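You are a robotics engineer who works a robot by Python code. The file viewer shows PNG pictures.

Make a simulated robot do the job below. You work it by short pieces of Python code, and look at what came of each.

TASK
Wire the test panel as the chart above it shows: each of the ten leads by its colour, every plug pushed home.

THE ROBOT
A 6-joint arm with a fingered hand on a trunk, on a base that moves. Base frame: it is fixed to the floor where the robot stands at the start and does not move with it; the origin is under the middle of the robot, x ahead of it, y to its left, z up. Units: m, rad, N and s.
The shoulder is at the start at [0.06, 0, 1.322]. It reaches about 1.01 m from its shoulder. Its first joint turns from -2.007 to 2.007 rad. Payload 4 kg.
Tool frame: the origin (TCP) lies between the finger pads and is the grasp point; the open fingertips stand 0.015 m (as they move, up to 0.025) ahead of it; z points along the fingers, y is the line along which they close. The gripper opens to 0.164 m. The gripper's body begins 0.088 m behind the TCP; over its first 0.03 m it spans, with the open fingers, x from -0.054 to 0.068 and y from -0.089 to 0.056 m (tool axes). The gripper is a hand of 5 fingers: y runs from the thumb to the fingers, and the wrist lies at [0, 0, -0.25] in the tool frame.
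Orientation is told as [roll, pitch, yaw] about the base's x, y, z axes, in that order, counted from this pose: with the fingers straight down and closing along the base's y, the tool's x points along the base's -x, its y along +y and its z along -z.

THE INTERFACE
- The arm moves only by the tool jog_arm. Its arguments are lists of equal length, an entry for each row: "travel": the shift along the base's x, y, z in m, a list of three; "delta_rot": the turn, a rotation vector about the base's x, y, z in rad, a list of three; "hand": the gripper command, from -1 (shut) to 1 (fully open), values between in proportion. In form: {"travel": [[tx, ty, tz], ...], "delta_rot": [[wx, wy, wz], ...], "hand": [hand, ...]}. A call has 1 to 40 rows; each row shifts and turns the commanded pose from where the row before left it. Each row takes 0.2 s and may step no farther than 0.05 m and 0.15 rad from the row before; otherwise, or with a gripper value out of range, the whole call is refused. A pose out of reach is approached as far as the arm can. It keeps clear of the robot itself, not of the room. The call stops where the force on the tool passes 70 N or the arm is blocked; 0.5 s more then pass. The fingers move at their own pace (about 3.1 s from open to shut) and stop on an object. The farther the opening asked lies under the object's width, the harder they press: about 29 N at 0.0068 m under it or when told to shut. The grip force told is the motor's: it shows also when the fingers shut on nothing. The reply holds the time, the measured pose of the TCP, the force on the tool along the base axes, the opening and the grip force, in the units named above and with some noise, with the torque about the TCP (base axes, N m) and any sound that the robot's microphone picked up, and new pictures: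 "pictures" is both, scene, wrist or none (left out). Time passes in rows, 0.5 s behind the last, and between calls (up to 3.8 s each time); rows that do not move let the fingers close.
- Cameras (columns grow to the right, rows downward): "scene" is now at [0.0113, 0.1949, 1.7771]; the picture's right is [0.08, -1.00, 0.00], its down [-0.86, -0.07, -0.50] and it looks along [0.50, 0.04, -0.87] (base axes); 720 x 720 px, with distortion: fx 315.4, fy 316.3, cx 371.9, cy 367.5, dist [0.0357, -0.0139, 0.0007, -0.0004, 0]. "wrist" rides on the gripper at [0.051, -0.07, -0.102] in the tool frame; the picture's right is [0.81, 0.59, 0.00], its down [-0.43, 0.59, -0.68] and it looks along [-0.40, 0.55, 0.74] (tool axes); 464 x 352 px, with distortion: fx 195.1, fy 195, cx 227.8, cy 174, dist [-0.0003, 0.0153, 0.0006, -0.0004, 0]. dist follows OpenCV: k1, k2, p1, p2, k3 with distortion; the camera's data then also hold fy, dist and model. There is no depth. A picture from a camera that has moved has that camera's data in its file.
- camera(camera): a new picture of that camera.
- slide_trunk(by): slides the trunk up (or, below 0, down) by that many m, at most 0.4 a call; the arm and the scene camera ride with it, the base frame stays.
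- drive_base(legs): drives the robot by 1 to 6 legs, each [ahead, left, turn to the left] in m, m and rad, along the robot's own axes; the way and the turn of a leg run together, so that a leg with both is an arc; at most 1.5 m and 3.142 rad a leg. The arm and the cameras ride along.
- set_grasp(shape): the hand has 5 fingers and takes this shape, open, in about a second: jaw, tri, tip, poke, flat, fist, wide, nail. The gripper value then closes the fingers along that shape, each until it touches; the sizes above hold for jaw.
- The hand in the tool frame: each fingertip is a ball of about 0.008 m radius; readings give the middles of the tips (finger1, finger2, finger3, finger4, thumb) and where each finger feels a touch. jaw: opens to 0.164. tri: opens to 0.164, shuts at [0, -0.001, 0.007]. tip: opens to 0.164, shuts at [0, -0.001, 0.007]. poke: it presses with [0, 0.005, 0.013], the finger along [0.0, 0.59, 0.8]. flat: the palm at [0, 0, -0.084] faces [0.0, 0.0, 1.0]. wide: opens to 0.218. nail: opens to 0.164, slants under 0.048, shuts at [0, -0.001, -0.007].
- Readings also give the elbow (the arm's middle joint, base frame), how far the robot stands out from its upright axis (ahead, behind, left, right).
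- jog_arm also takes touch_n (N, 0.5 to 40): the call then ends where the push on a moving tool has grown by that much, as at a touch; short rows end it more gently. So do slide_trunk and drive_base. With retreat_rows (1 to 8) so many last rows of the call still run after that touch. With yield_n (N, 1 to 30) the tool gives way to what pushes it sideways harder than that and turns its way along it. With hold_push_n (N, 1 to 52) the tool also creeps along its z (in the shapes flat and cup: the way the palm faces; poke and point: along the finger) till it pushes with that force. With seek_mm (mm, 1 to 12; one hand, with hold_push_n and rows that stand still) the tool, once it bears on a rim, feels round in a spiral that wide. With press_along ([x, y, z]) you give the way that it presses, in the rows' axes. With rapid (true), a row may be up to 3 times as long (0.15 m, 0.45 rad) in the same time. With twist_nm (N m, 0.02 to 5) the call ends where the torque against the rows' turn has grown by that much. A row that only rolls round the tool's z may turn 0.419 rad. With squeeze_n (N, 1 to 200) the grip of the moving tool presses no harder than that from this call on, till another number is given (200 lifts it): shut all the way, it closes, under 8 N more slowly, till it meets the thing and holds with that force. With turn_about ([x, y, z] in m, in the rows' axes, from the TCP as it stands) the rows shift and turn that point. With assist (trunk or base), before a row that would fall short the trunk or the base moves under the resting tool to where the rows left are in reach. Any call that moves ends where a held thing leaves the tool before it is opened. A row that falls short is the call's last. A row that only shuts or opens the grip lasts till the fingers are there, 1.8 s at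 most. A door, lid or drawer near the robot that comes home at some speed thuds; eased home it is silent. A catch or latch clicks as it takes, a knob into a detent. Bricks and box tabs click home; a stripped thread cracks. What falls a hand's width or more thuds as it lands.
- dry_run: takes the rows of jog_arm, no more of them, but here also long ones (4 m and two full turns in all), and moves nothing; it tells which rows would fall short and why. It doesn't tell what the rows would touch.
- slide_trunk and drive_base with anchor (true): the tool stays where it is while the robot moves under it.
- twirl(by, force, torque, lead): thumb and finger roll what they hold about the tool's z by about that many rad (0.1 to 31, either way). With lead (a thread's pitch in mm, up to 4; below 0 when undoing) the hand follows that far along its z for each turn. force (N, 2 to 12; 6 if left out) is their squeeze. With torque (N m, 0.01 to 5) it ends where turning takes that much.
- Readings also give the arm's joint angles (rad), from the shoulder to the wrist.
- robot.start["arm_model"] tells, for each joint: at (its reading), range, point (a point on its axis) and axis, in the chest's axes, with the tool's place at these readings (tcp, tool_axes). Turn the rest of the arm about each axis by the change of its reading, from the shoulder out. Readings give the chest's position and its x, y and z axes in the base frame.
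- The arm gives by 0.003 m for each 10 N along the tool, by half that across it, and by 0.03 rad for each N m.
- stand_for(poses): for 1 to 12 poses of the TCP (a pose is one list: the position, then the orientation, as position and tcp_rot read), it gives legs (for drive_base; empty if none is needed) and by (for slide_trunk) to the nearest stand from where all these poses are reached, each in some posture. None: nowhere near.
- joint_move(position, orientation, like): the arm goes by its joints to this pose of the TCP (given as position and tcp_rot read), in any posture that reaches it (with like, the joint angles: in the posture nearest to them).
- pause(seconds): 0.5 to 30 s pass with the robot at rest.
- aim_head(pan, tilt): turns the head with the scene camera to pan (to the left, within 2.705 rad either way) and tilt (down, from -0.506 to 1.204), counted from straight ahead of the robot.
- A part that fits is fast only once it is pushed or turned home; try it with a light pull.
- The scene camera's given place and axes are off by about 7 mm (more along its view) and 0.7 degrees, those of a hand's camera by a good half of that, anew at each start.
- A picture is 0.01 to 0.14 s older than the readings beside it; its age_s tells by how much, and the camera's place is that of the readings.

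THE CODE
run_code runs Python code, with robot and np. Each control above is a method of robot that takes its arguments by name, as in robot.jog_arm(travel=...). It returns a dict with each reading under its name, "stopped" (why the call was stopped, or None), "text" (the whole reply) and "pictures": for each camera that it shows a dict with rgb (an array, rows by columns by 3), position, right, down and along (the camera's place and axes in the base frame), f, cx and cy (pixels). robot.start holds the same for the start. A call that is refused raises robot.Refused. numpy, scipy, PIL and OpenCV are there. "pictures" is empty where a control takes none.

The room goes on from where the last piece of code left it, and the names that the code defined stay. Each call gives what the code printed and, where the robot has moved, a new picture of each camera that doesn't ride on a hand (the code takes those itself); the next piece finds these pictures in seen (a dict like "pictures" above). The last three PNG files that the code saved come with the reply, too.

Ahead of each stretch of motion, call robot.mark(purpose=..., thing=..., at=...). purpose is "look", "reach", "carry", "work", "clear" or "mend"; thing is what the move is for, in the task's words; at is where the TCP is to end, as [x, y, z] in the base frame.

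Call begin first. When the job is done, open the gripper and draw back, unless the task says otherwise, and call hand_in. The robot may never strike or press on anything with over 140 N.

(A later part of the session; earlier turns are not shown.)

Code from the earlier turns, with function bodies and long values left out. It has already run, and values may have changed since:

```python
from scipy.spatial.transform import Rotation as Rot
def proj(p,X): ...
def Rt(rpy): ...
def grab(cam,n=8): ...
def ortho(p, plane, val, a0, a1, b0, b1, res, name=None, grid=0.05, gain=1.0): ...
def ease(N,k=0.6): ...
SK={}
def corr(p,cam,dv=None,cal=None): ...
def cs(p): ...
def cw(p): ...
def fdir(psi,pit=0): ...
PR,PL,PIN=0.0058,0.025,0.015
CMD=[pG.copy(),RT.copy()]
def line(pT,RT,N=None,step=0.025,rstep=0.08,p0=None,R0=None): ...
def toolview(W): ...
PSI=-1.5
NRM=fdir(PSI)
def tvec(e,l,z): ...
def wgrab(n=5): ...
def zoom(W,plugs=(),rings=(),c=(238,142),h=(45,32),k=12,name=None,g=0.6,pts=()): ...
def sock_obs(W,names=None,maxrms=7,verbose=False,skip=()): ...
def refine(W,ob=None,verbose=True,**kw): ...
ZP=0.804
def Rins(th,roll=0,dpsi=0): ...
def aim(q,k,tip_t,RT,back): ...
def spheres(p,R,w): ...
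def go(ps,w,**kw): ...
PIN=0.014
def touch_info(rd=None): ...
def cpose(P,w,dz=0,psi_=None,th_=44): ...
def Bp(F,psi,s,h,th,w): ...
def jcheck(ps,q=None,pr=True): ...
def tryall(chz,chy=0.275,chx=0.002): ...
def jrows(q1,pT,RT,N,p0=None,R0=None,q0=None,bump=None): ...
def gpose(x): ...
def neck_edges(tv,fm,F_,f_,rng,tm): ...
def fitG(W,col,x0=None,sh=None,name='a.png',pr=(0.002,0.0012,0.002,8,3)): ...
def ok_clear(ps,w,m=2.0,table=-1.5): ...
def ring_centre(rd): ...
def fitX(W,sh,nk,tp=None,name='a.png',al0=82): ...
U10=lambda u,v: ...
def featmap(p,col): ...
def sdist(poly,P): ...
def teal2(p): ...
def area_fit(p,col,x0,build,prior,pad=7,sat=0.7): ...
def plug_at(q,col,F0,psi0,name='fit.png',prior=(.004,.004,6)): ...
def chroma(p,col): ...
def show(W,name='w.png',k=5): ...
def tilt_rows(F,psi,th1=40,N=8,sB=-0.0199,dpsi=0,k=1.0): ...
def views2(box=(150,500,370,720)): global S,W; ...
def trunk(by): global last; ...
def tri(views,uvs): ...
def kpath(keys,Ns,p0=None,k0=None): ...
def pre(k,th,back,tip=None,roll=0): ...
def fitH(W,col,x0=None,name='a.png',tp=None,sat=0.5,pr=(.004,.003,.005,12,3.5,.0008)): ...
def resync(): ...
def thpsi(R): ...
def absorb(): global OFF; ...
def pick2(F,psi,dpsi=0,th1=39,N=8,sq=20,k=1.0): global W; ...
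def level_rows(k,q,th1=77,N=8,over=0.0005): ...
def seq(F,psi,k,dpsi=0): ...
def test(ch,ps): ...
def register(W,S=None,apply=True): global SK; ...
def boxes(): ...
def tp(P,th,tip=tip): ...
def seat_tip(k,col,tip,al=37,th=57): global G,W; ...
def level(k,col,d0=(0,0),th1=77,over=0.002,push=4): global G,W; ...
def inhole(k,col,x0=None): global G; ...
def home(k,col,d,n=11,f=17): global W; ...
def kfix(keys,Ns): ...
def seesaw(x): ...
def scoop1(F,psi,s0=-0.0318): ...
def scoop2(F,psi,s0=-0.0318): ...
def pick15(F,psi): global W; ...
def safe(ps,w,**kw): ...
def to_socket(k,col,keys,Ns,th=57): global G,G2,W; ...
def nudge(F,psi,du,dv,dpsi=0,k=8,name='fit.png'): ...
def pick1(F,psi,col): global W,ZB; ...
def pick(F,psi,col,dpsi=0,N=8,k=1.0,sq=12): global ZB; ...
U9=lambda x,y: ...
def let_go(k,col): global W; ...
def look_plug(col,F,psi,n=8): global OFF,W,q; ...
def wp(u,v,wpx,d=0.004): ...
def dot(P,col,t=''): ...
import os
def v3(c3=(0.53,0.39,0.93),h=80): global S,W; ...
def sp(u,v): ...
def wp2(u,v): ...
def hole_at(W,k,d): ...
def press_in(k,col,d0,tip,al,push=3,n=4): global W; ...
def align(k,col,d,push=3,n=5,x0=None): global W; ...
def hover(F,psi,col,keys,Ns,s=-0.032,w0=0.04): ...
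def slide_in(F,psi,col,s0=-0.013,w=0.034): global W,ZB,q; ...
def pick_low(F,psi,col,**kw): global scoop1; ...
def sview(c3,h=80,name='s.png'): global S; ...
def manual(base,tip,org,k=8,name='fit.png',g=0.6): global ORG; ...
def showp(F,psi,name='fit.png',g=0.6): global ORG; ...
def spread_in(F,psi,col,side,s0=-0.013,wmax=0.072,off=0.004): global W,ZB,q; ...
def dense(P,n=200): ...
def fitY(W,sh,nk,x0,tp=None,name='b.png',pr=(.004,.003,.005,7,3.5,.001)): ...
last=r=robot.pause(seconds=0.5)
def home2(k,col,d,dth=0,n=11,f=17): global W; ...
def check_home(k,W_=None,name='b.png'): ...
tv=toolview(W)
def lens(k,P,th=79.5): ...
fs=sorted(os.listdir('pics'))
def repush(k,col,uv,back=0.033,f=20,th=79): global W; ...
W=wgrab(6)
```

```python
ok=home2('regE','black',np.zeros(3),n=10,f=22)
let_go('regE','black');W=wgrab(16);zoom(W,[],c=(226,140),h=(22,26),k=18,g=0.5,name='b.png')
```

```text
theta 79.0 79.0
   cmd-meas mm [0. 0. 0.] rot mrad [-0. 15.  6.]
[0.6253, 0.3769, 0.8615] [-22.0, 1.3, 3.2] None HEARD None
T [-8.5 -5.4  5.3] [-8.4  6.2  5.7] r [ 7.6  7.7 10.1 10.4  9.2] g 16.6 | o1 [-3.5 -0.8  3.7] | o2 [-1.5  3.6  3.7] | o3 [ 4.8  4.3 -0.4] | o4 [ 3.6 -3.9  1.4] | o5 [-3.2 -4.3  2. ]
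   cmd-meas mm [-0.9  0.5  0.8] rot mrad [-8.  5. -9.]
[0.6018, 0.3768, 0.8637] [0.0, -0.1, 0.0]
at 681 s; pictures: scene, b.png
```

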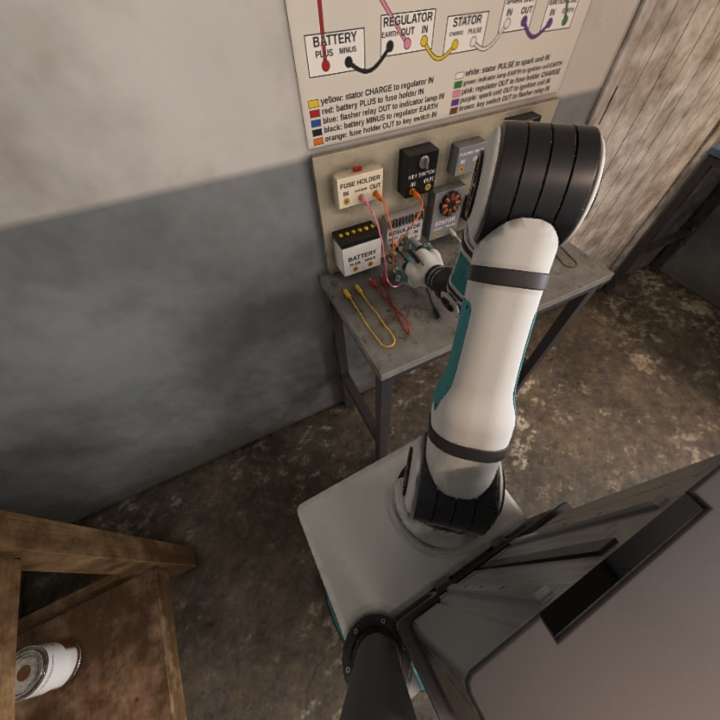

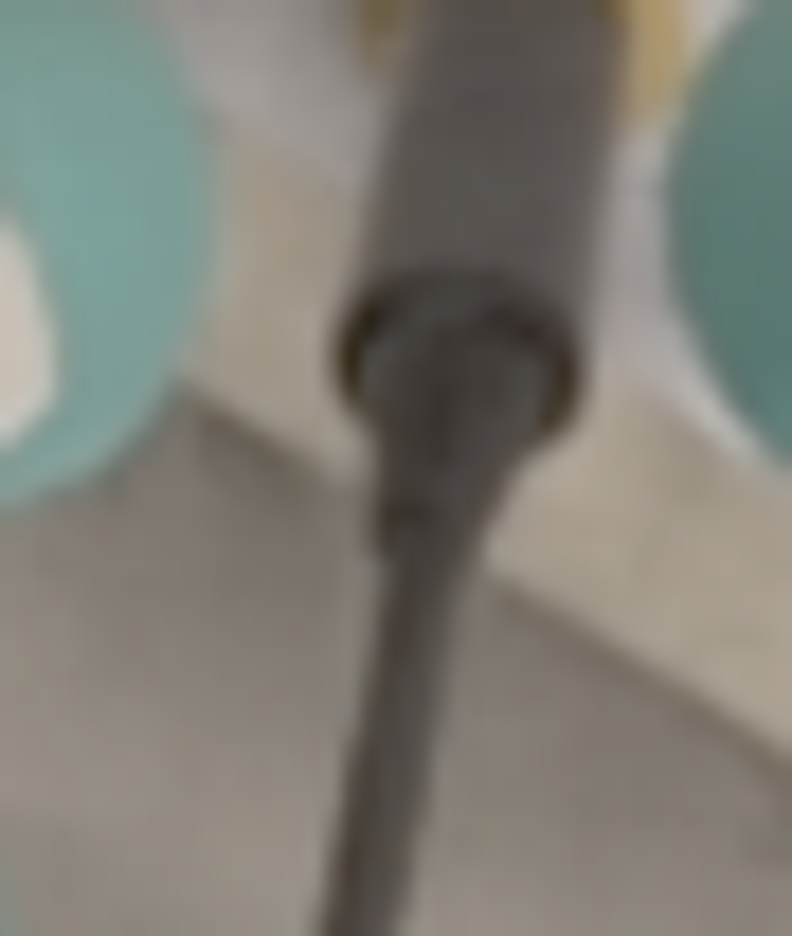

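```python
zoom(W,[],c=(240,128),h=(34,26),k=15,g=0.5,name='b.png');v3((0.53,0.38,0.86),h=70)
```

```text
at 681 s; pictures: b.png, s.png, w.png
```

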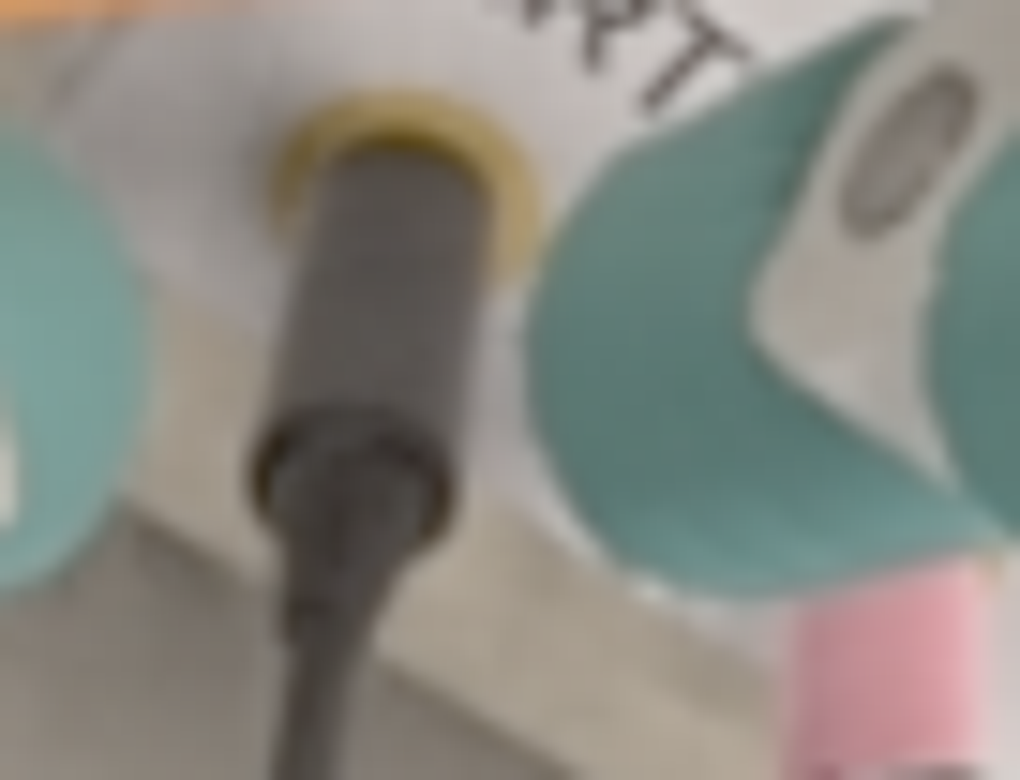

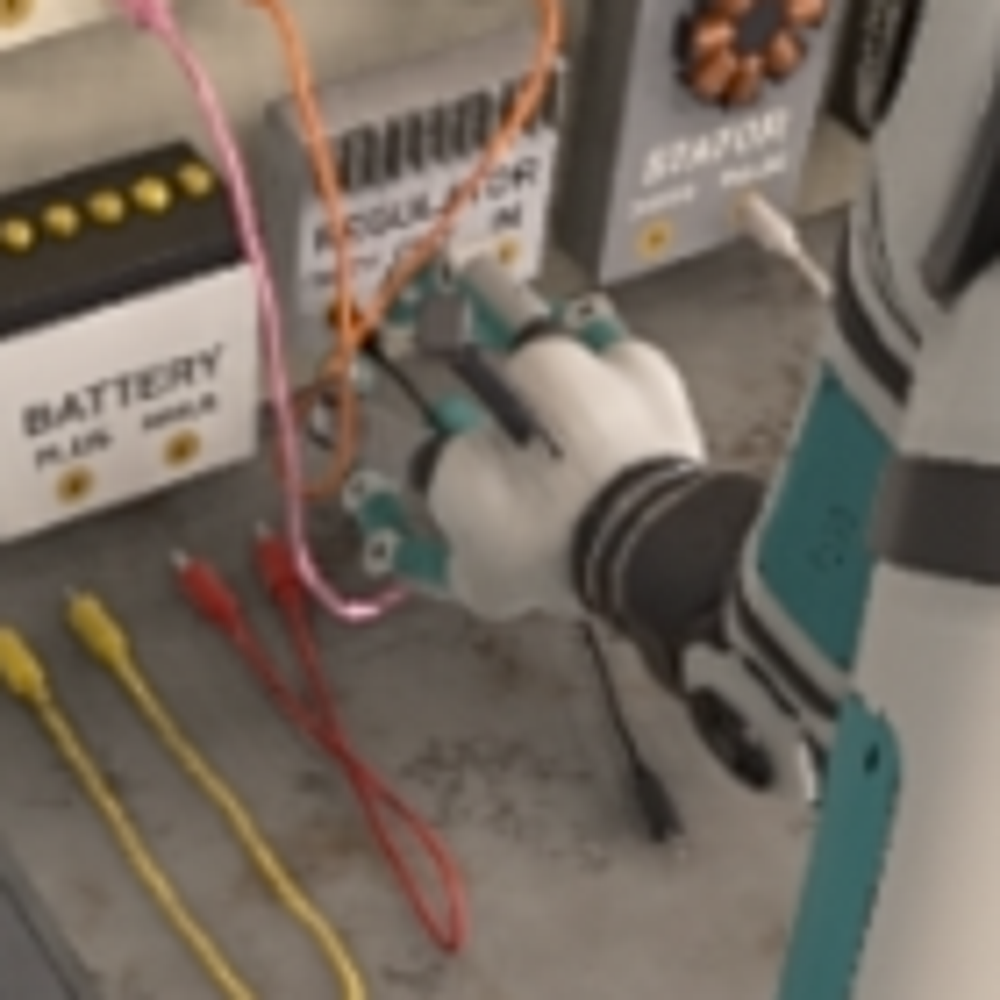

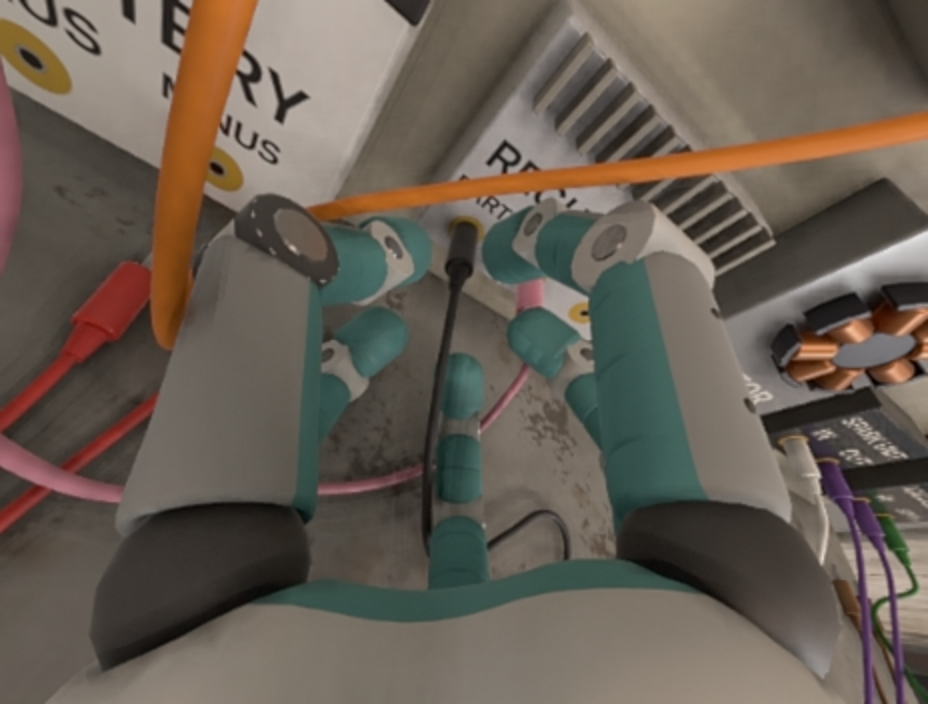

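```python
ps=kfix([(0.55,0.374,0.882,0,74),(0.50,0.35,0.915,5,61),(0.455,0.30,0.945,25,36)],[5,5,8])
if safe(ps,0.04):
    robot.mark(purpose='reach',thing='black plug',at=ps[-1][0].tolist())
    r=go(ps,0.04);print(r['position'],r['contact_force'],r['stopped'],r.get('heard'));v3((0.49,0.37,0.84),h=65)
```

```text
clearance mm {} of 18
rows 18 max joint step 0.18 ik err 0.0000 q end [0.97 0.27 1.77 0.7  1.11 0.15] j5 min 0.84 j6 -0.9 0.15
   cmd-meas mm [-2.2 -1.  -2.4] rot mrad [-12.   3.   4.]
[0.4572, 0.301, 0.9474] [1.1, 0.2, -0.3] None None
at 686 s; pictures: scene, s.png, w.png
```

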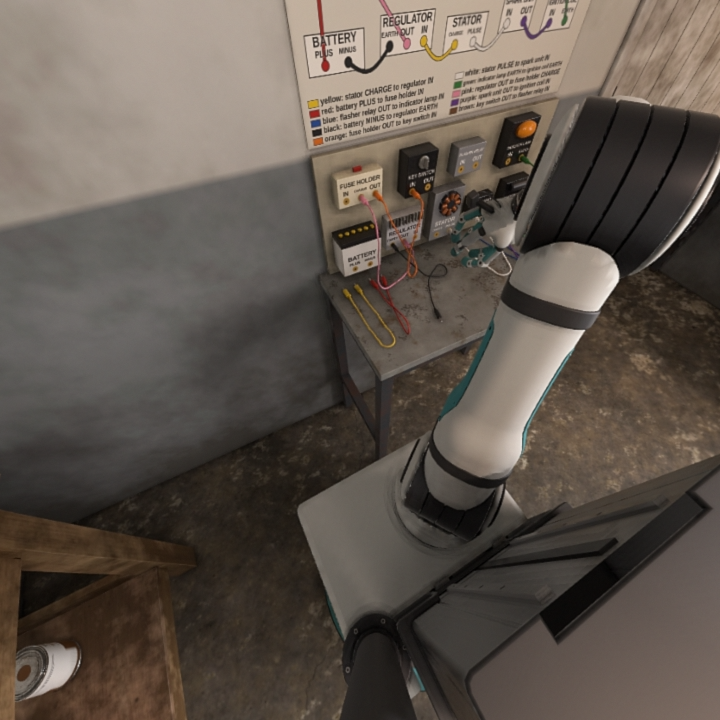

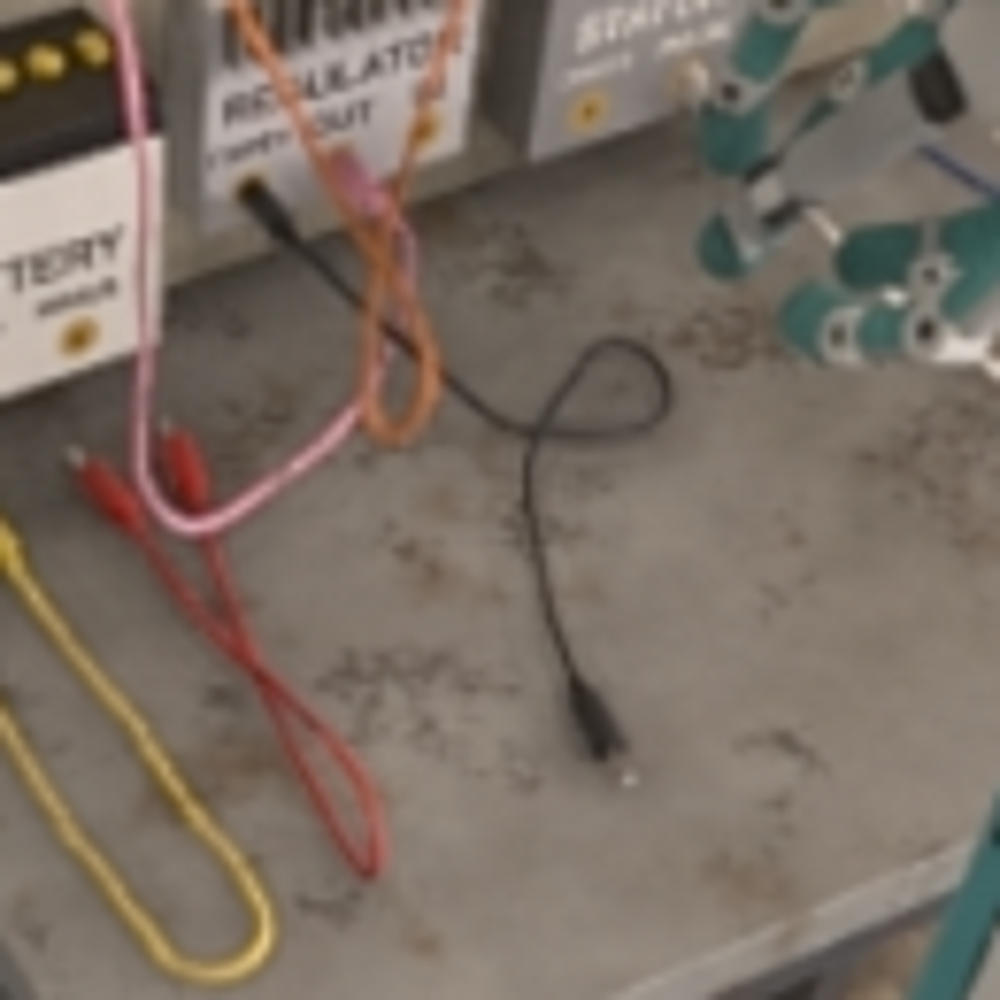

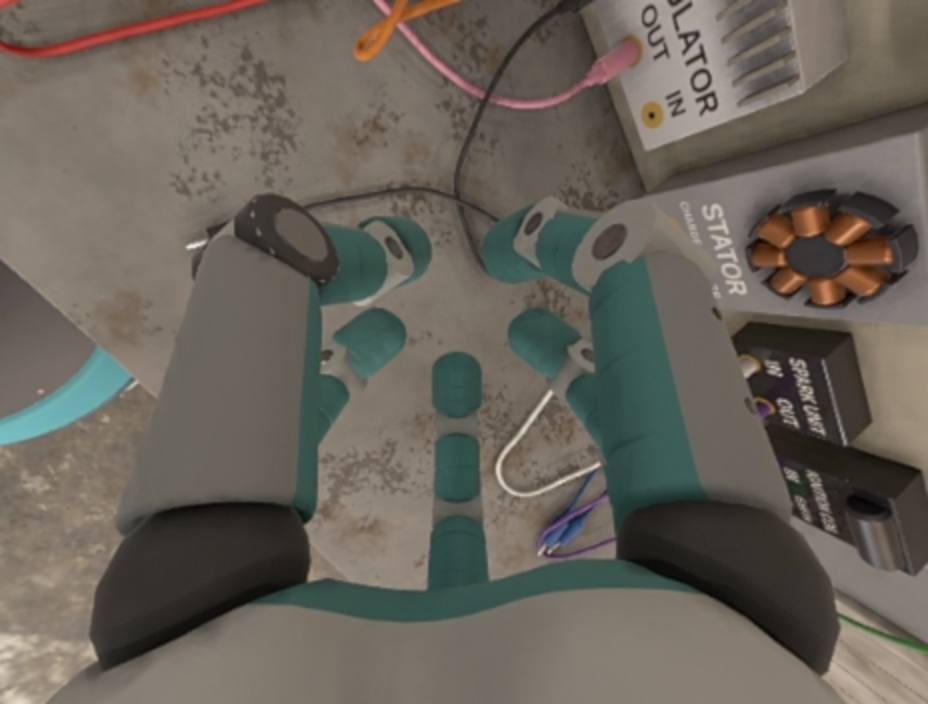

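```python
S=grab('scene',10);Sc=corr(S,'scene');b=ortho(Sc,'z',ZP,0.30,0.46,0.33,0.49,0.0002,'b.png',gain=1.7)
def yawtilt(F,psi,dpsi,N,th1=39,sB=-0.0199,pw=2.2):
    t=ease(N,0.25);B=F+sB*fdir(psi);u=0.25*t+0.75*t**pw if pw else t
    return [Bp(B,psi+dpsi*x,0,0.0011,8.5+(th1-8.5)*y,0.0205) for x,y in zip(t,u)],list(0.0205+(0.006-0.0205)*u)
F=np.array([0.388,0.382,ZP]);psi=178.
ph,Rh=Bp(F,psi,-0.032,0.022,5,0.032)
keys=[(0.425,0.325,0.93,80,17),(0.403,0.362,0.878,140,7)]
K=np.array([list(CMD[0])+list(thpsi(CMD[1]))]+keys+[(*ph,psi,5)])
ps=kfix(keys+[(*ph,psi,5)],[11,8,8]);J=jcheck(ps,pr=False);print(J[:,1].min(),J[:,4].max(),J[:,2].max(),safe(ps,0.04))
ps2,ws=yawtilt(F,psi,-115,20);J2=jcheck(ps2,q=np.array([J[-1,0],J[-1,1],0,*J[-1,2:6]]));print(max(np.linalg.norm(Rot.from_matrix(b[1]@a[1].T).as_rotvec()) for a,b in zip(ps2[:-1],ps2[1:])))
```

```text
clearance mm {} of 27
rows 27 max joint step 0.11 ik err 0.0000 q end [ 0.62  0.26  1.94 -0.06  1.01 -1.81] j5 min 1.01 j6 -1.81 0.14
0.257016496097164 1.3869191731642603 1.9443093967587957 True
[[ 0.61  0.31  1.93 -0.09  1.03 -1.71  0.    0.1 ]
 [ 0.62  0.32  1.92 -0.08  1.05 -1.63  0.    0.08]
 [ 0.62  0.33  1.91 -0.06  1.06 -1.55  0.    0.08]
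 [ 0.62  0.34  1.9  -0.05  1.08 -1.46  0.    0.08]
 [ 0.63  0.35  1.89 -0.03  1.1  -1.38  0.    0.09]
 [ 0.64  0.36  1.87 -0.01  1.12 -1.29  0.    0.09]
 [ 0.65  0.37  1.86  0.01  1.14 -1.2   0.    0.09]
 [ 0.66  0.38  1.84  0.04  1.16 -1.12  0.    0.09]
 [ 0.67  0.4   1.82  0.07  1.19 -1.04  0.    0.08]
 [ 0.69  0.41  1.81  0.11  1.21 -0.96  0.    0.08]
 [ 0.71  0.42  1.79  0.15  1.23 -0.88  0.    0.08]
 [ 0.73  0.44  1.78  0.19  1.25 -0.81  0.    0.07]
 [ 0.75  0.44  1.78  0.24  1.26 -0.75  0.    0.07]
 [ 0.77  0.45  1.78  0.29  1.27 -0.69  0.    0.06]
 [ 0.8   0.46  1.78  0.35  1.27 -0.63  0.    0.05]
 [ 0.83  0.46  1.79  0.4   1.27 -0.59  0.    0.06]
 [ 0.86  0.46  1.8   0.46  1.27 -0.55  0.    0.06]
 [ 0.88  0.46  1.82  0.52  1.26 -0.53  0.    0.06]
 [ 0.91  0.46  1.84  0.58  1.25 -0.5   0.    0.06]
 [ 0.93  0.45  1.87  0.64  1.24 -0.49  0.    0.06]]
0.11681824905172435
at 686 s; pictures: b.png
```

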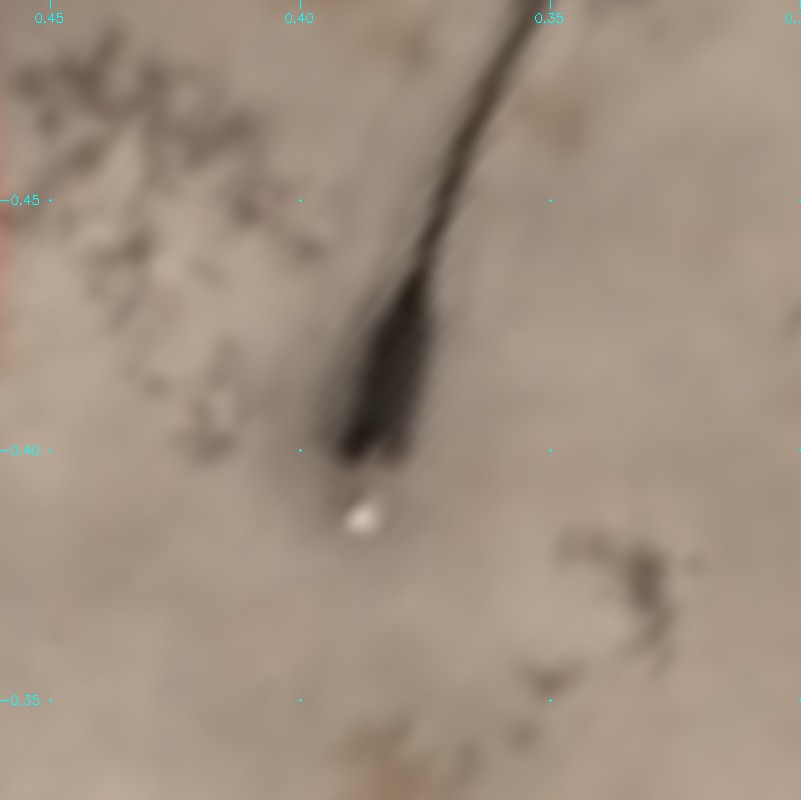

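```python
F=np.array([0.397,0.389,ZP]);psi=166.
F0,psi0=F.copy(),psi
Fa,psia=hover(F,psi,'black',[(0.428,0.328,0.93,78,17),(0.41,0.368,0.878,133,7)],[10,8,7])
showp(F0,psi0,g=0.5)
```

```text
clearance mm {} of 25
rows 25 max joint step 0.10 ik err 0.0000 q end [ 0.61  0.27  1.92 -0.04  1.03 -1.6 ] j5 min 1.03 j6 -1.6 0.14
   cmd-meas mm [-3.3  0.  -2.7] rot mrad [  2. -10.   3.]
[0.4134, 0.3857, 0.8415] None [-0.5, -0.3, 0.1] 0.024 0.0066
vis-cmd [ 2.5 -0.5  1.5] OFF [ 2.5 -0.5  1.5]
plug black [0.4023 0.3909 0.804 ] 149.7 sd [0.0002 0.0002 0.4959] (0.27, np.float64(0.83))
at 691 s; pictures: scene, fit.png
```

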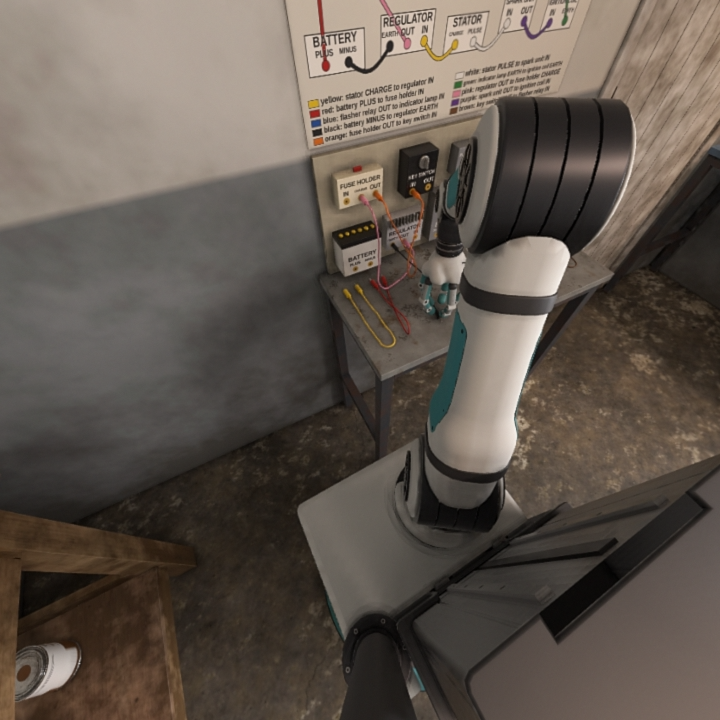

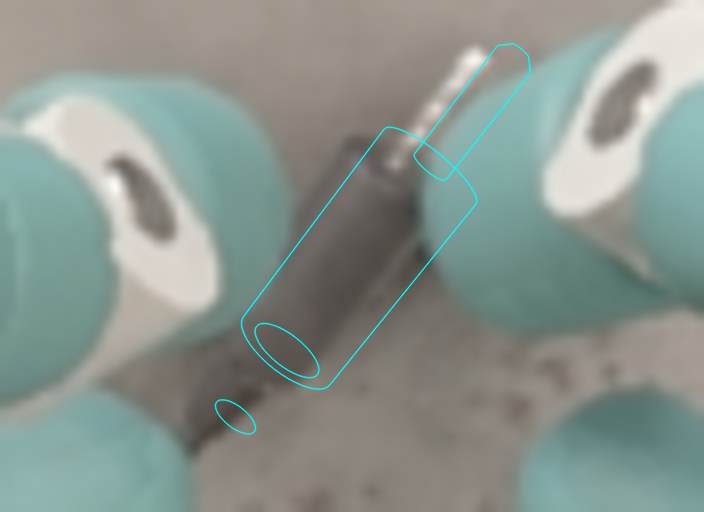

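```python
F,psi=manual((392,167),(480,52),ORG,g=0.6)
```

```text
[0.3984 0.3855 0.804 ] 165.9 0.013902539428220735
at 691 s; pictures: fit.png
```

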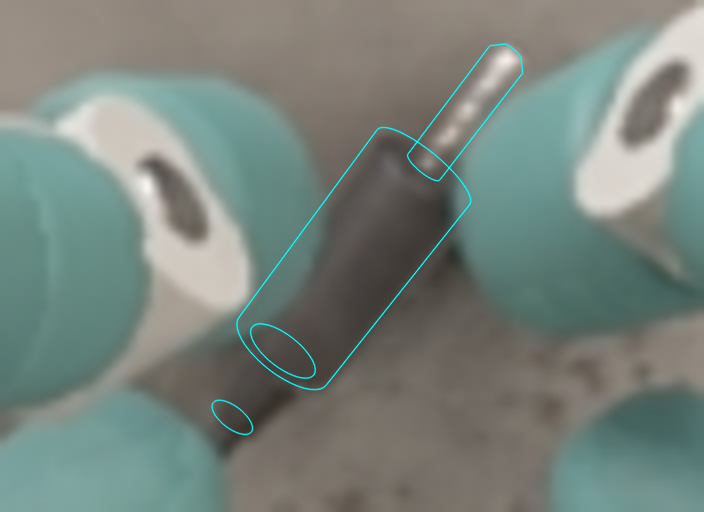

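```python
F=F-0.0008*fdir(psi)
_tilt_rows=tilt_rows
def pick_turn(F,psi,col,dpsi,N,low=False,pw=2.2):
    global tilt_rows
    tilt_rows=lambda F,psi,th1=39,N=8,dpsi=0,k=1:yawtilt(F,psi,dpsi,N,th1,pw=pw)
    try: return (pick_low if low else pick)(F,psi,col,dpsi=dpsi,N=N)
    finally: tilt_rows=_tilt_rows
ok=pick_turn(F,psi,'black',-100,17);print(ok)
zoom(toolview(W),[gpose(np.array([-0.007,0.001,0.002,39,0]))],c=(226,160),h=(32,46),k=9,g=0.45,name='a.png')
```

```text
cmd-meas mm [ 0.4 -0.6 -0.3] rot mrad [ 6. -1.  1.]
[0.4118, 0.3826, 0.8169] [-0.7, -0.4, 1.2] 0.74
T [-18.8 -14.2   6.8] [-20.   13.3   5.8] r [24.2 24.2 23.6 24.  23.8] g 0.1 | o1 [-2.  -0.1  9.9] | o3 [-3.   4.1  9.7]
   cmd-meas mm [-0.1 -0.7 -1.1] rot mrad [ 6. -1.  1.]
[0.4123, 0.3827, 0.8168] [-0.6, -0.1, 1.9] 1.88
T [-18.8 -14.2   6.8] [-20.   13.3   5.8] r [24.2 24.2 23.6 24.  23.8] g 0.1 | o1 [-0.7 -0.6  9.7] | o3 [-1.7  5.3 10.2]
   cmd-meas mm [ 0.  -1.1 -2.2] rot mrad [ 7. -2.  2.]
[0.4122, 0.3831, 0.817] [-1.1, -0.3, 5.9] 5.39
T [-18.8 -14.2   6.8] [-20.   13.3   5.8] r [23.8 24.2 23.6 24.  23.8] g 0.0 | o1 [-1.3 -0.2  9.3]
   cmd-meas mm [ 0.2 -2.  -4.7] rot mrad [ 7. -2.  2.]
[0.412, 0.384, 0.8186] [-0.6, -0.8, 5.4] 6.2
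T [-18.8 -14.2   6.8] [-20.   13.3   5.8] r [24.4 24.2 23.6 24.  23.8] g 0.0 | o1 [-2.3  1.6 10.4] | o3 [-2.5  5.   9.5]
   cmd-meas mm [-0.7  0.5 -0.1] rot mrad [ 0. -1.  1.]
[0.4062, 0.3832, 0.8154] [0.4, -0.3, 1.2] 0.0276
T [-15.1 -10.8   4.6] [-15.8  10.9   5.7] r [19.  15.9 18.5 19.2 18.3] g 4.8 | o1 [-4.3  0.7  3.3] | o3 [ 3.3  5.6 -0.8] | o4 [ 4.9 -3.6 -2.8]
clearance mm {'table': (np.float64(-1.8), 16)} of 17
rows 17 max joint step 0.09 ik err 0.0000 q end [ 0.91  0.49  1.82  0.62  1.26 -0.5 ] j5 min 1.05 j6 -1.51 -0.5
   cmd-meas mm [ 0.7 -1.7 -1.3] rot mrad [ 17.   9. -80.]
[0.4122, 0.3926, 0.8183] [0.4, -0.7, 0.0] 0.0267
T [-10.5 -10.6   4.6] [-12.7  10.    4.5] r [14.2 12.6 14.9 16.2 14.2] g 6.4 | o1 [-2.3  2.5  7.5] | o3 [ 0.6  6.8 -2.1] | o4 [ 3.  -4.2 -2.8] | o5 [ 0.2 -7.3  2.7]
   cmd-meas mm [ 1.2 -1.2 -1.4] rot mrad [ 15.   8. -80.]
[0.4117, 0.3921, 0.8187] [0.2, 0.1, -0.1] 0.0251
T [ -9.2 -11.    2.9] [-11.3  10.1   2.9] r [14.2 10.9 14.4 15.2 13.9] g 8.2 | o1 [-2.1  1.1  6.8] | o3 [ 1.1  5.2 -1.6] | o4 [ 2.6 -5.3 -0.5] | o5 [ 0.  -6.1  2. ]
True
at 700 s; pictures: scene, w.png, a.png
```

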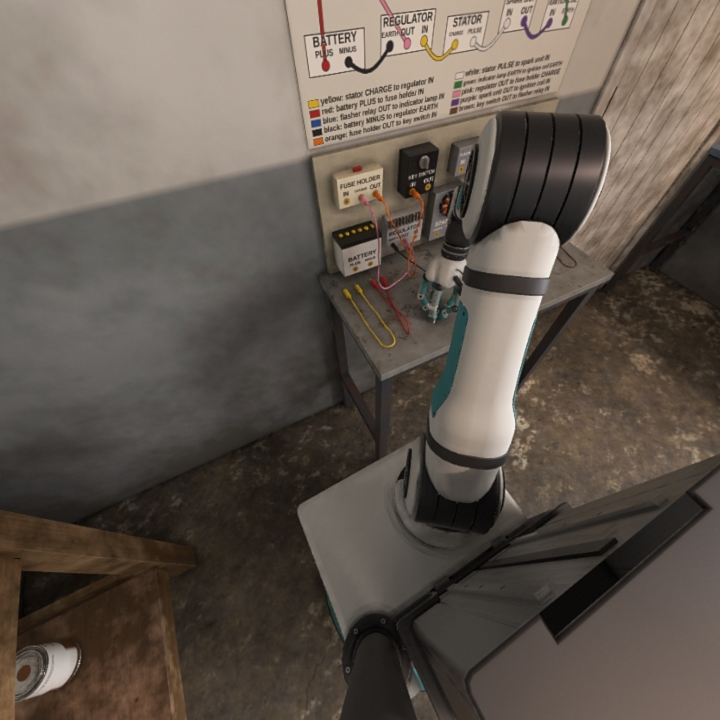

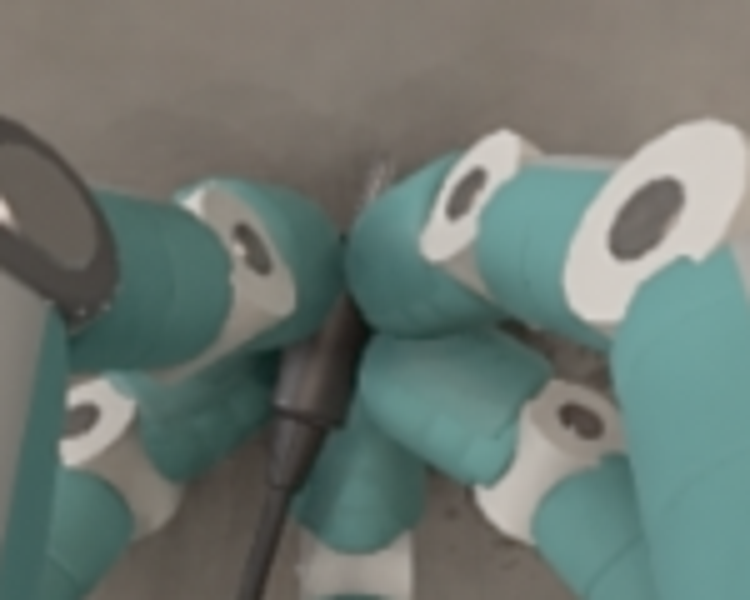

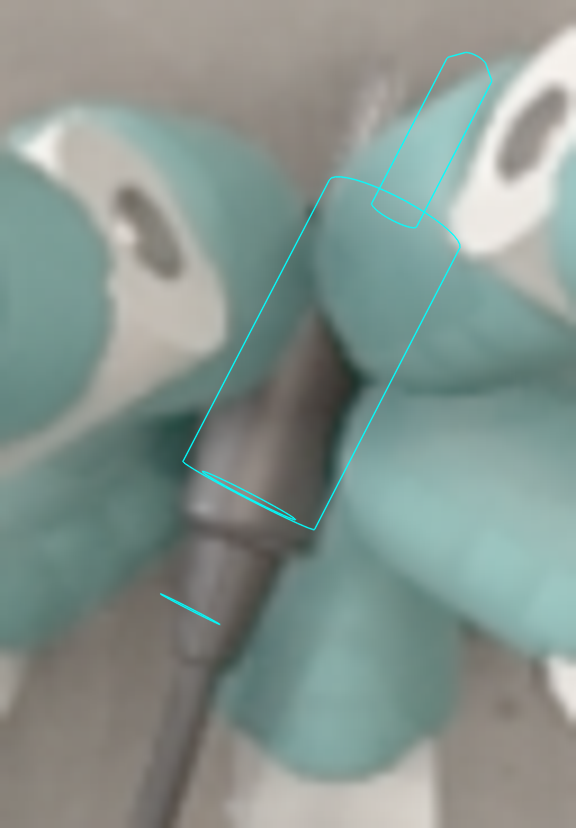

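```python
print(thpsi(Rt(last['tcp_rot'])),thpsi(CMD[1]),last['position'],last['stopped'])
W=wgrab(8)
G=fitY(W,U9(248,535),U9(207,662),[-0.008,0.001,0.0,35,8],tp=U9(378,95),pr=(.004,.003,.005,10,8,.001));sview((0.45,0.38,0.84),50)
```

```text
(np.float64(122.45202115997446), np.float64(15.74511061055136)) (np.float64(117.88109891782244), np.float64(16.747613806841624)) [0.4117, 0.3921, 0.8187] None
shoulder [-7.6  0.6 -2. ] alpha 47.8 yaw 8.1 D 12.1 tip [18.4  6.  26.6] a 16.4 [ 1.   0.   0.7 -1.2 -0.  -0.2  0.2  0.5  0.8  0.4 -0.4]
at 700 s; pictures: b.png, s.png
```

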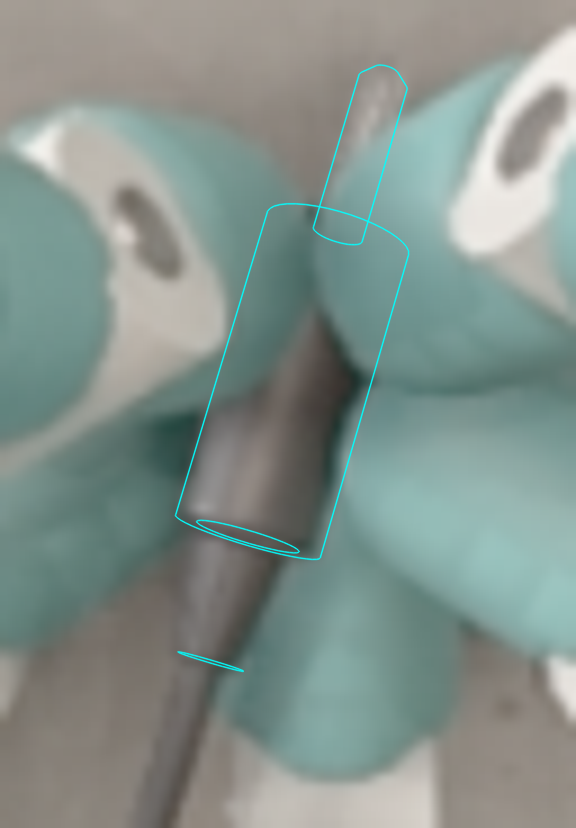

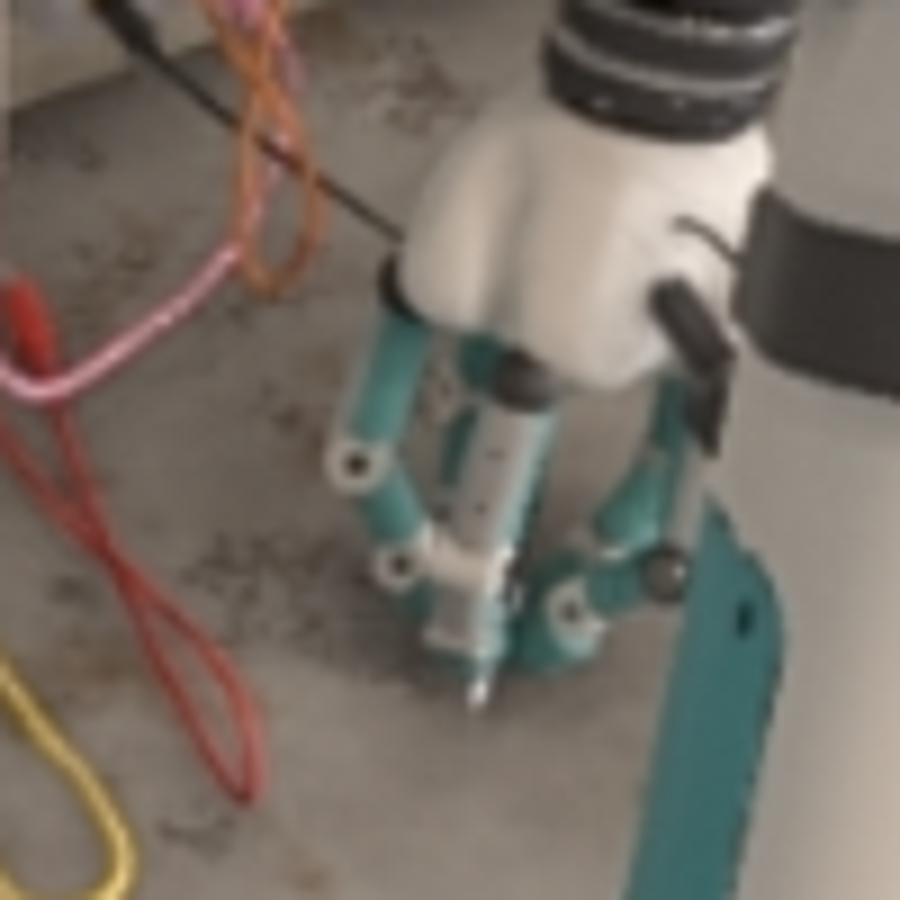

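```python
poses=[pre('batM',57,0.015),pre('batM',57,0.0)]+[(SK['batM']-b*NRM+[0,0,dz],Rins(th,0)) for b,dz,th in((0.036,0.001,65),(0.036,0.004,73),(0.036,0.007,73),(0.024,0.007,73),(0.024,0.007,77))]
for p,R in poses:
    H=spheres(p,R,0.012);lo_=H[:,2]-H[:,3];i=np.argsort(lo_)[:4];print(p.round(3),[(H[j,:2].round(3).tolist(),round(lo_[j],4)) for j in i])
S=grab('scene',8);Sc=corr(S,'scene');a=ortho(Sc,'z',ZP,0.38,0.62,0.35,0.68,0.0003,'a.png',gain=1.6)
```

```text
[0.584 0.467 0.835] [([0.537, 0.498], np.float64(0.8057)), ([0.537, 0.498], np.float64(0.8057)), ([0.535, 0.438], np.float64(0.8057)), ([0.535, 0.438], np.float64(0.8057))]
[0.599 0.466 0.835] [([0.552, 0.498], np.float64(0.8057)), ([0.552, 0.498], np.float64(0.8057)), ([0.55, 0.437], np.float64(0.8057)), ([0.55, 0.437], np.float64(0.8057))]
[0.598 0.468 0.842] [([0.553, 0.499], np.float64(0.8065)), ([0.553, 0.499], np.float64(0.8065)), ([0.552, 0.439], np.float64(0.8065)), ([0.552, 0.439], np.float64(0.8065))]
[0.598 0.468 0.845] [([0.557, 0.499], np.float64(0.8034)), ([0.557, 0.499], np.float64(0.8034)), ([0.555, 0.438], np.float64(0.8034)), ([0.555, 0.438], np.float64(0.8034))]
[0.598 0.468 0.848] [([0.557, 0.499], np.float64(0.8064)), ([0.557, 0.499], np.float64(0.8064)), ([0.555, 0.438], np.float64(0.8064)), ([0.555, 0.438], np.float64(0.8064))]
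[0.61  0.467 0.848] [([0.569, 0.498], np.float64(0.8064)), ([0.569, 0.498], np.float64(0.8064)), ([0.567, 0.438], np.float64(0.8064)), ([0.567, 0.438], np.float64(0.8064))]
[0.61  0.467 0.848] [([0.571, 0.498], np.float64(0.8036)), ([0.571, 0.498], np.float64(0.8036)), ([0.57, 0.438], np.float64(0.8036)), ([0.57, 0.438], np.float64(0.8036))]
at 700 s; pictures: a.png
```

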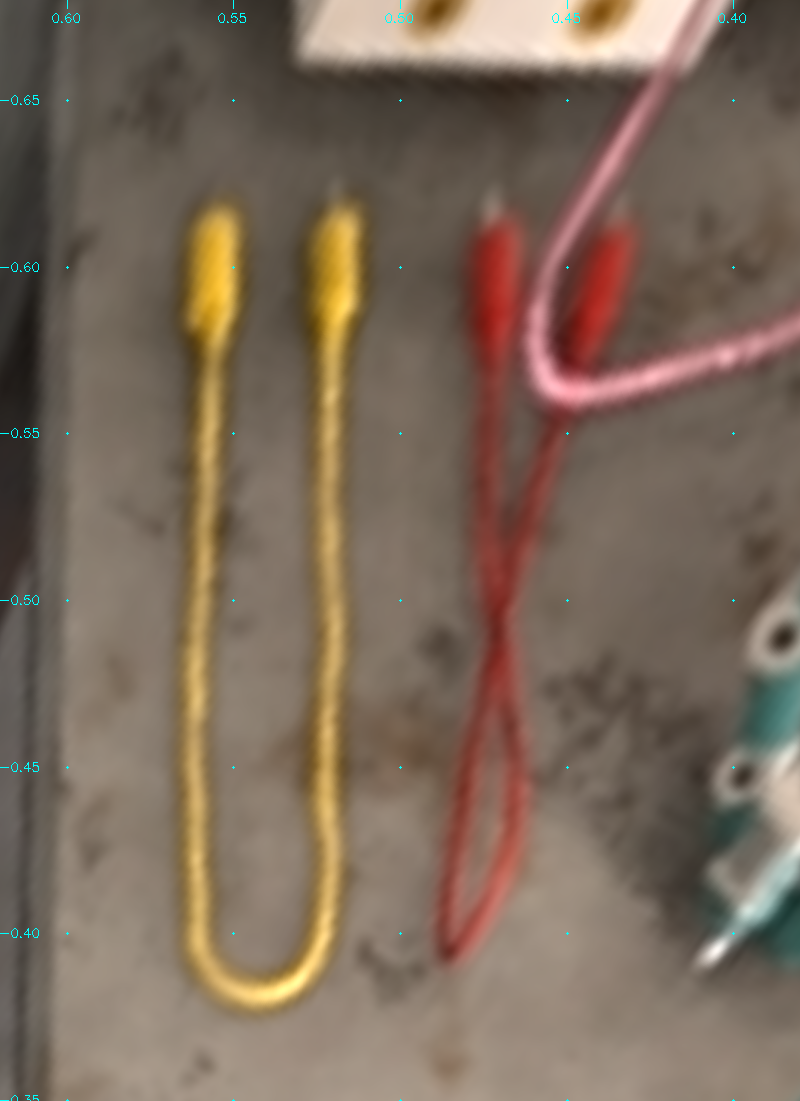

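```python
resync()
keys=[(0.413,0.405,0.852,92,25),(0.43,0.47,0.88,48,40),(0.485,0.522,0.877,17,51),(0.543,0.513,0.864,4,56),(0.572,0.482,0.85,-1,57)]
pe,Re=pre('batM',57,0.015);ps=kfix(keys+[(*pe,PSI,57)],[7,8,6,4,3,4]);J=jcheck(ps,pr=False);print(J[:,1].min(),J[:,4].max(),J[:,2].max())
ok=to_socket('batM','black',keys,[7,8,6,4,3,4]);print(ok,last['stopped'])
zoom(toolview(W),[],c=(226,160),h=(32,46),k=9,g=0.45,name='a.png');sview((0.53,0.43,0.86),70)
```

```text
-0.009654709337230118 1.2987751501626976 2.45989051490761
clearance mm {'table': (np.float64(4.0), 0)} of 32
rows 32 max joint step 0.16 ik err 0.0000 q end [ 0.5   0.29  2.29  2.29  0.54 -0.76] j5 min 0.52 j6 -0.96 -0.2
   cmd-meas mm [ 1.   1.3 -0.9] rot mrad [-1. -9.  6.]
[0.5834, 0.4654, 0.8359] [-0.1, 0.1, -0.1] None
T [-9.3 -9.1  5.4] [-10.4   9.4   3.1] r [14.3  8.5 13.  14.  13.2] g 8.4 | o1 [-3.3  2.1  7.4] | o2 [-2.6  2.   1.1] | o3 [ 2.2  3.2 -2.4] | o4 [ 2.2 -5.1  0.4] | o5 [-0.8 -6.8  1.9]
ring [ 3.9 -1.1] [0.12 0.12] 61 hole [ 4.  -1.2] 40
refine ['batP', 'regIN', 'stCH', 'batM'] [-2.5  0.9 -0.4 -0.1  1.8 -2.7] max res 2.5
shoulder [-4.5  1.6  2.4] alpha 42.4 yaw -1.0 D 11.4 tip [24.3  0.9 28.7] sd [1.4 1.1 1.7] a 20.4 [-0.1 -0.8  0.8 -3.1  0.7] dil -0.06
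shoulder [-5.4  1.4  4.5] alpha 37.1 yaw -0.4 D 12.1 tip [25.7  1.2 28. ] sd up 1.9 lat 1.5 a_pair 28.7 below 2.8 7 [-0.3 -1.1  0.8 -1.8]
True None
at 707 s; pictures: scene, w.png, a.png, s.png
```

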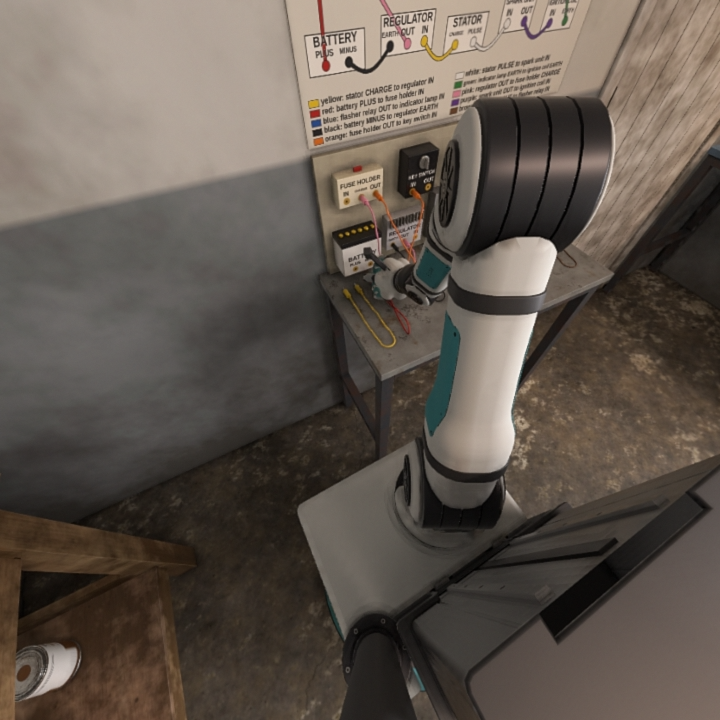

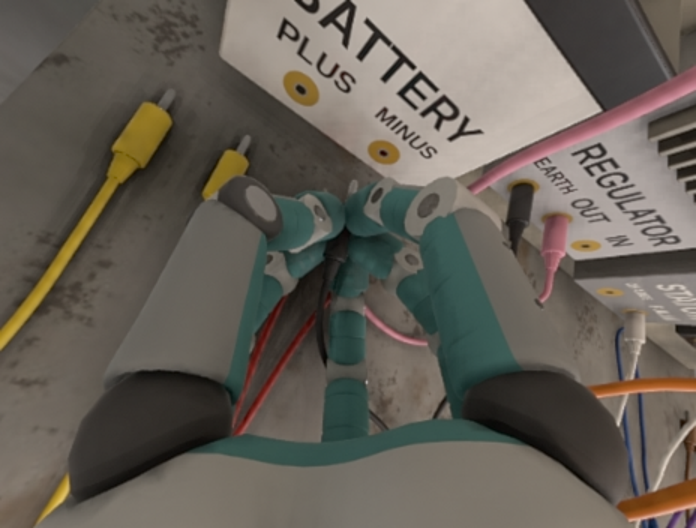

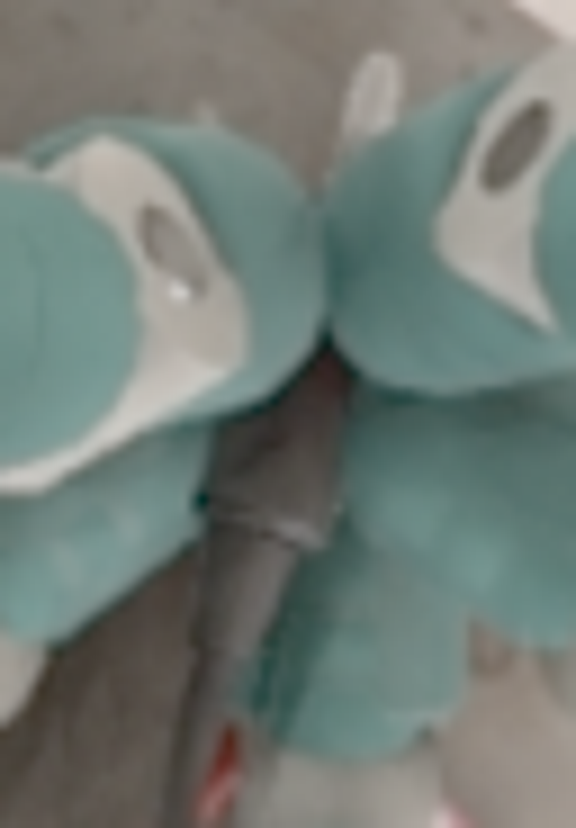

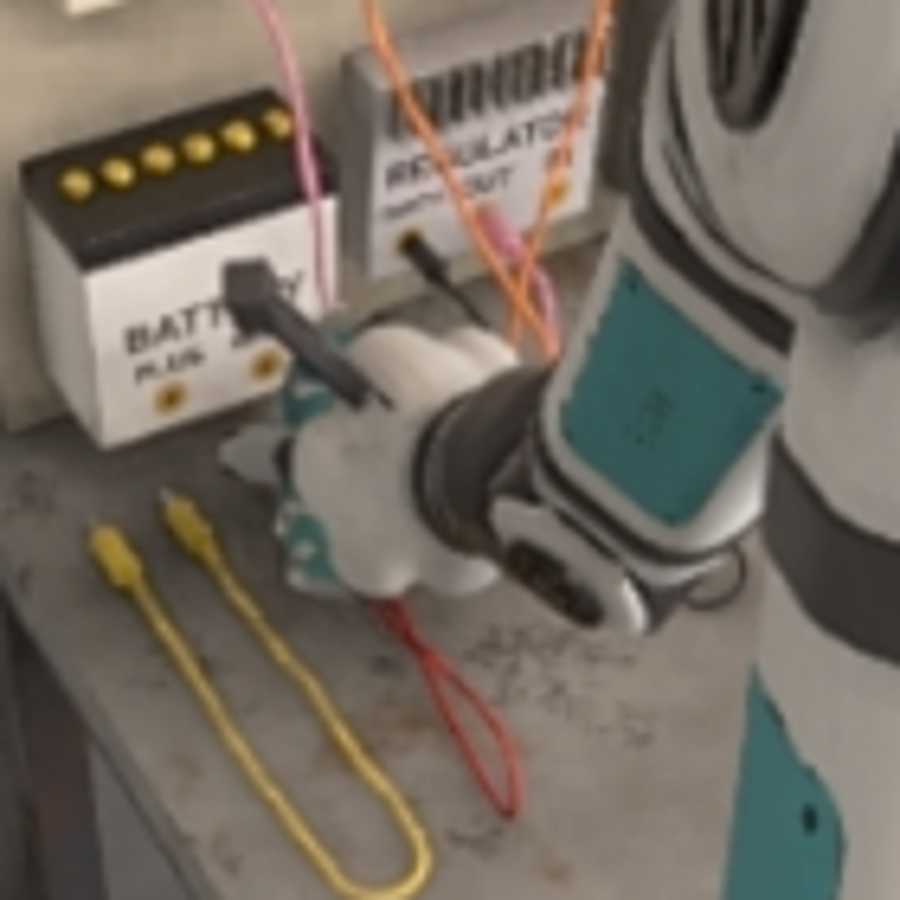

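```python
G=fitY(W,U9(262,523),U9(228,648),[-0.007,0.0,0.0,44,8],tp=U9(376,76),pr=(.004,.003,.005,10,8,.001))
q=cw(W);ob=sock_obs(W,maxrms=10,skip=('batM',));print({k:(np.array(v[0] if isinstance(v,tuple) else v)-proj(W['q'],SK[k])).round(1) for k,v in ob.items()})
```

```text
shoulder [-6.3  0.1 -1.2] alpha 48.5 yaw 10.1 D 11.3 tip [19.1  6.9 27.5] a 16.7 [ 1.2 -0.9  0.4 -0.6 -0.2  0.  -0.2  0.   0.9  0.2 -0.3]
{'batP': array([-0.1, -0.4]), 'regIN': array([-0.4,  0.4]), 'stCH': array([-0.4,  0.3])}
at 707 s; pictures: b.png
```

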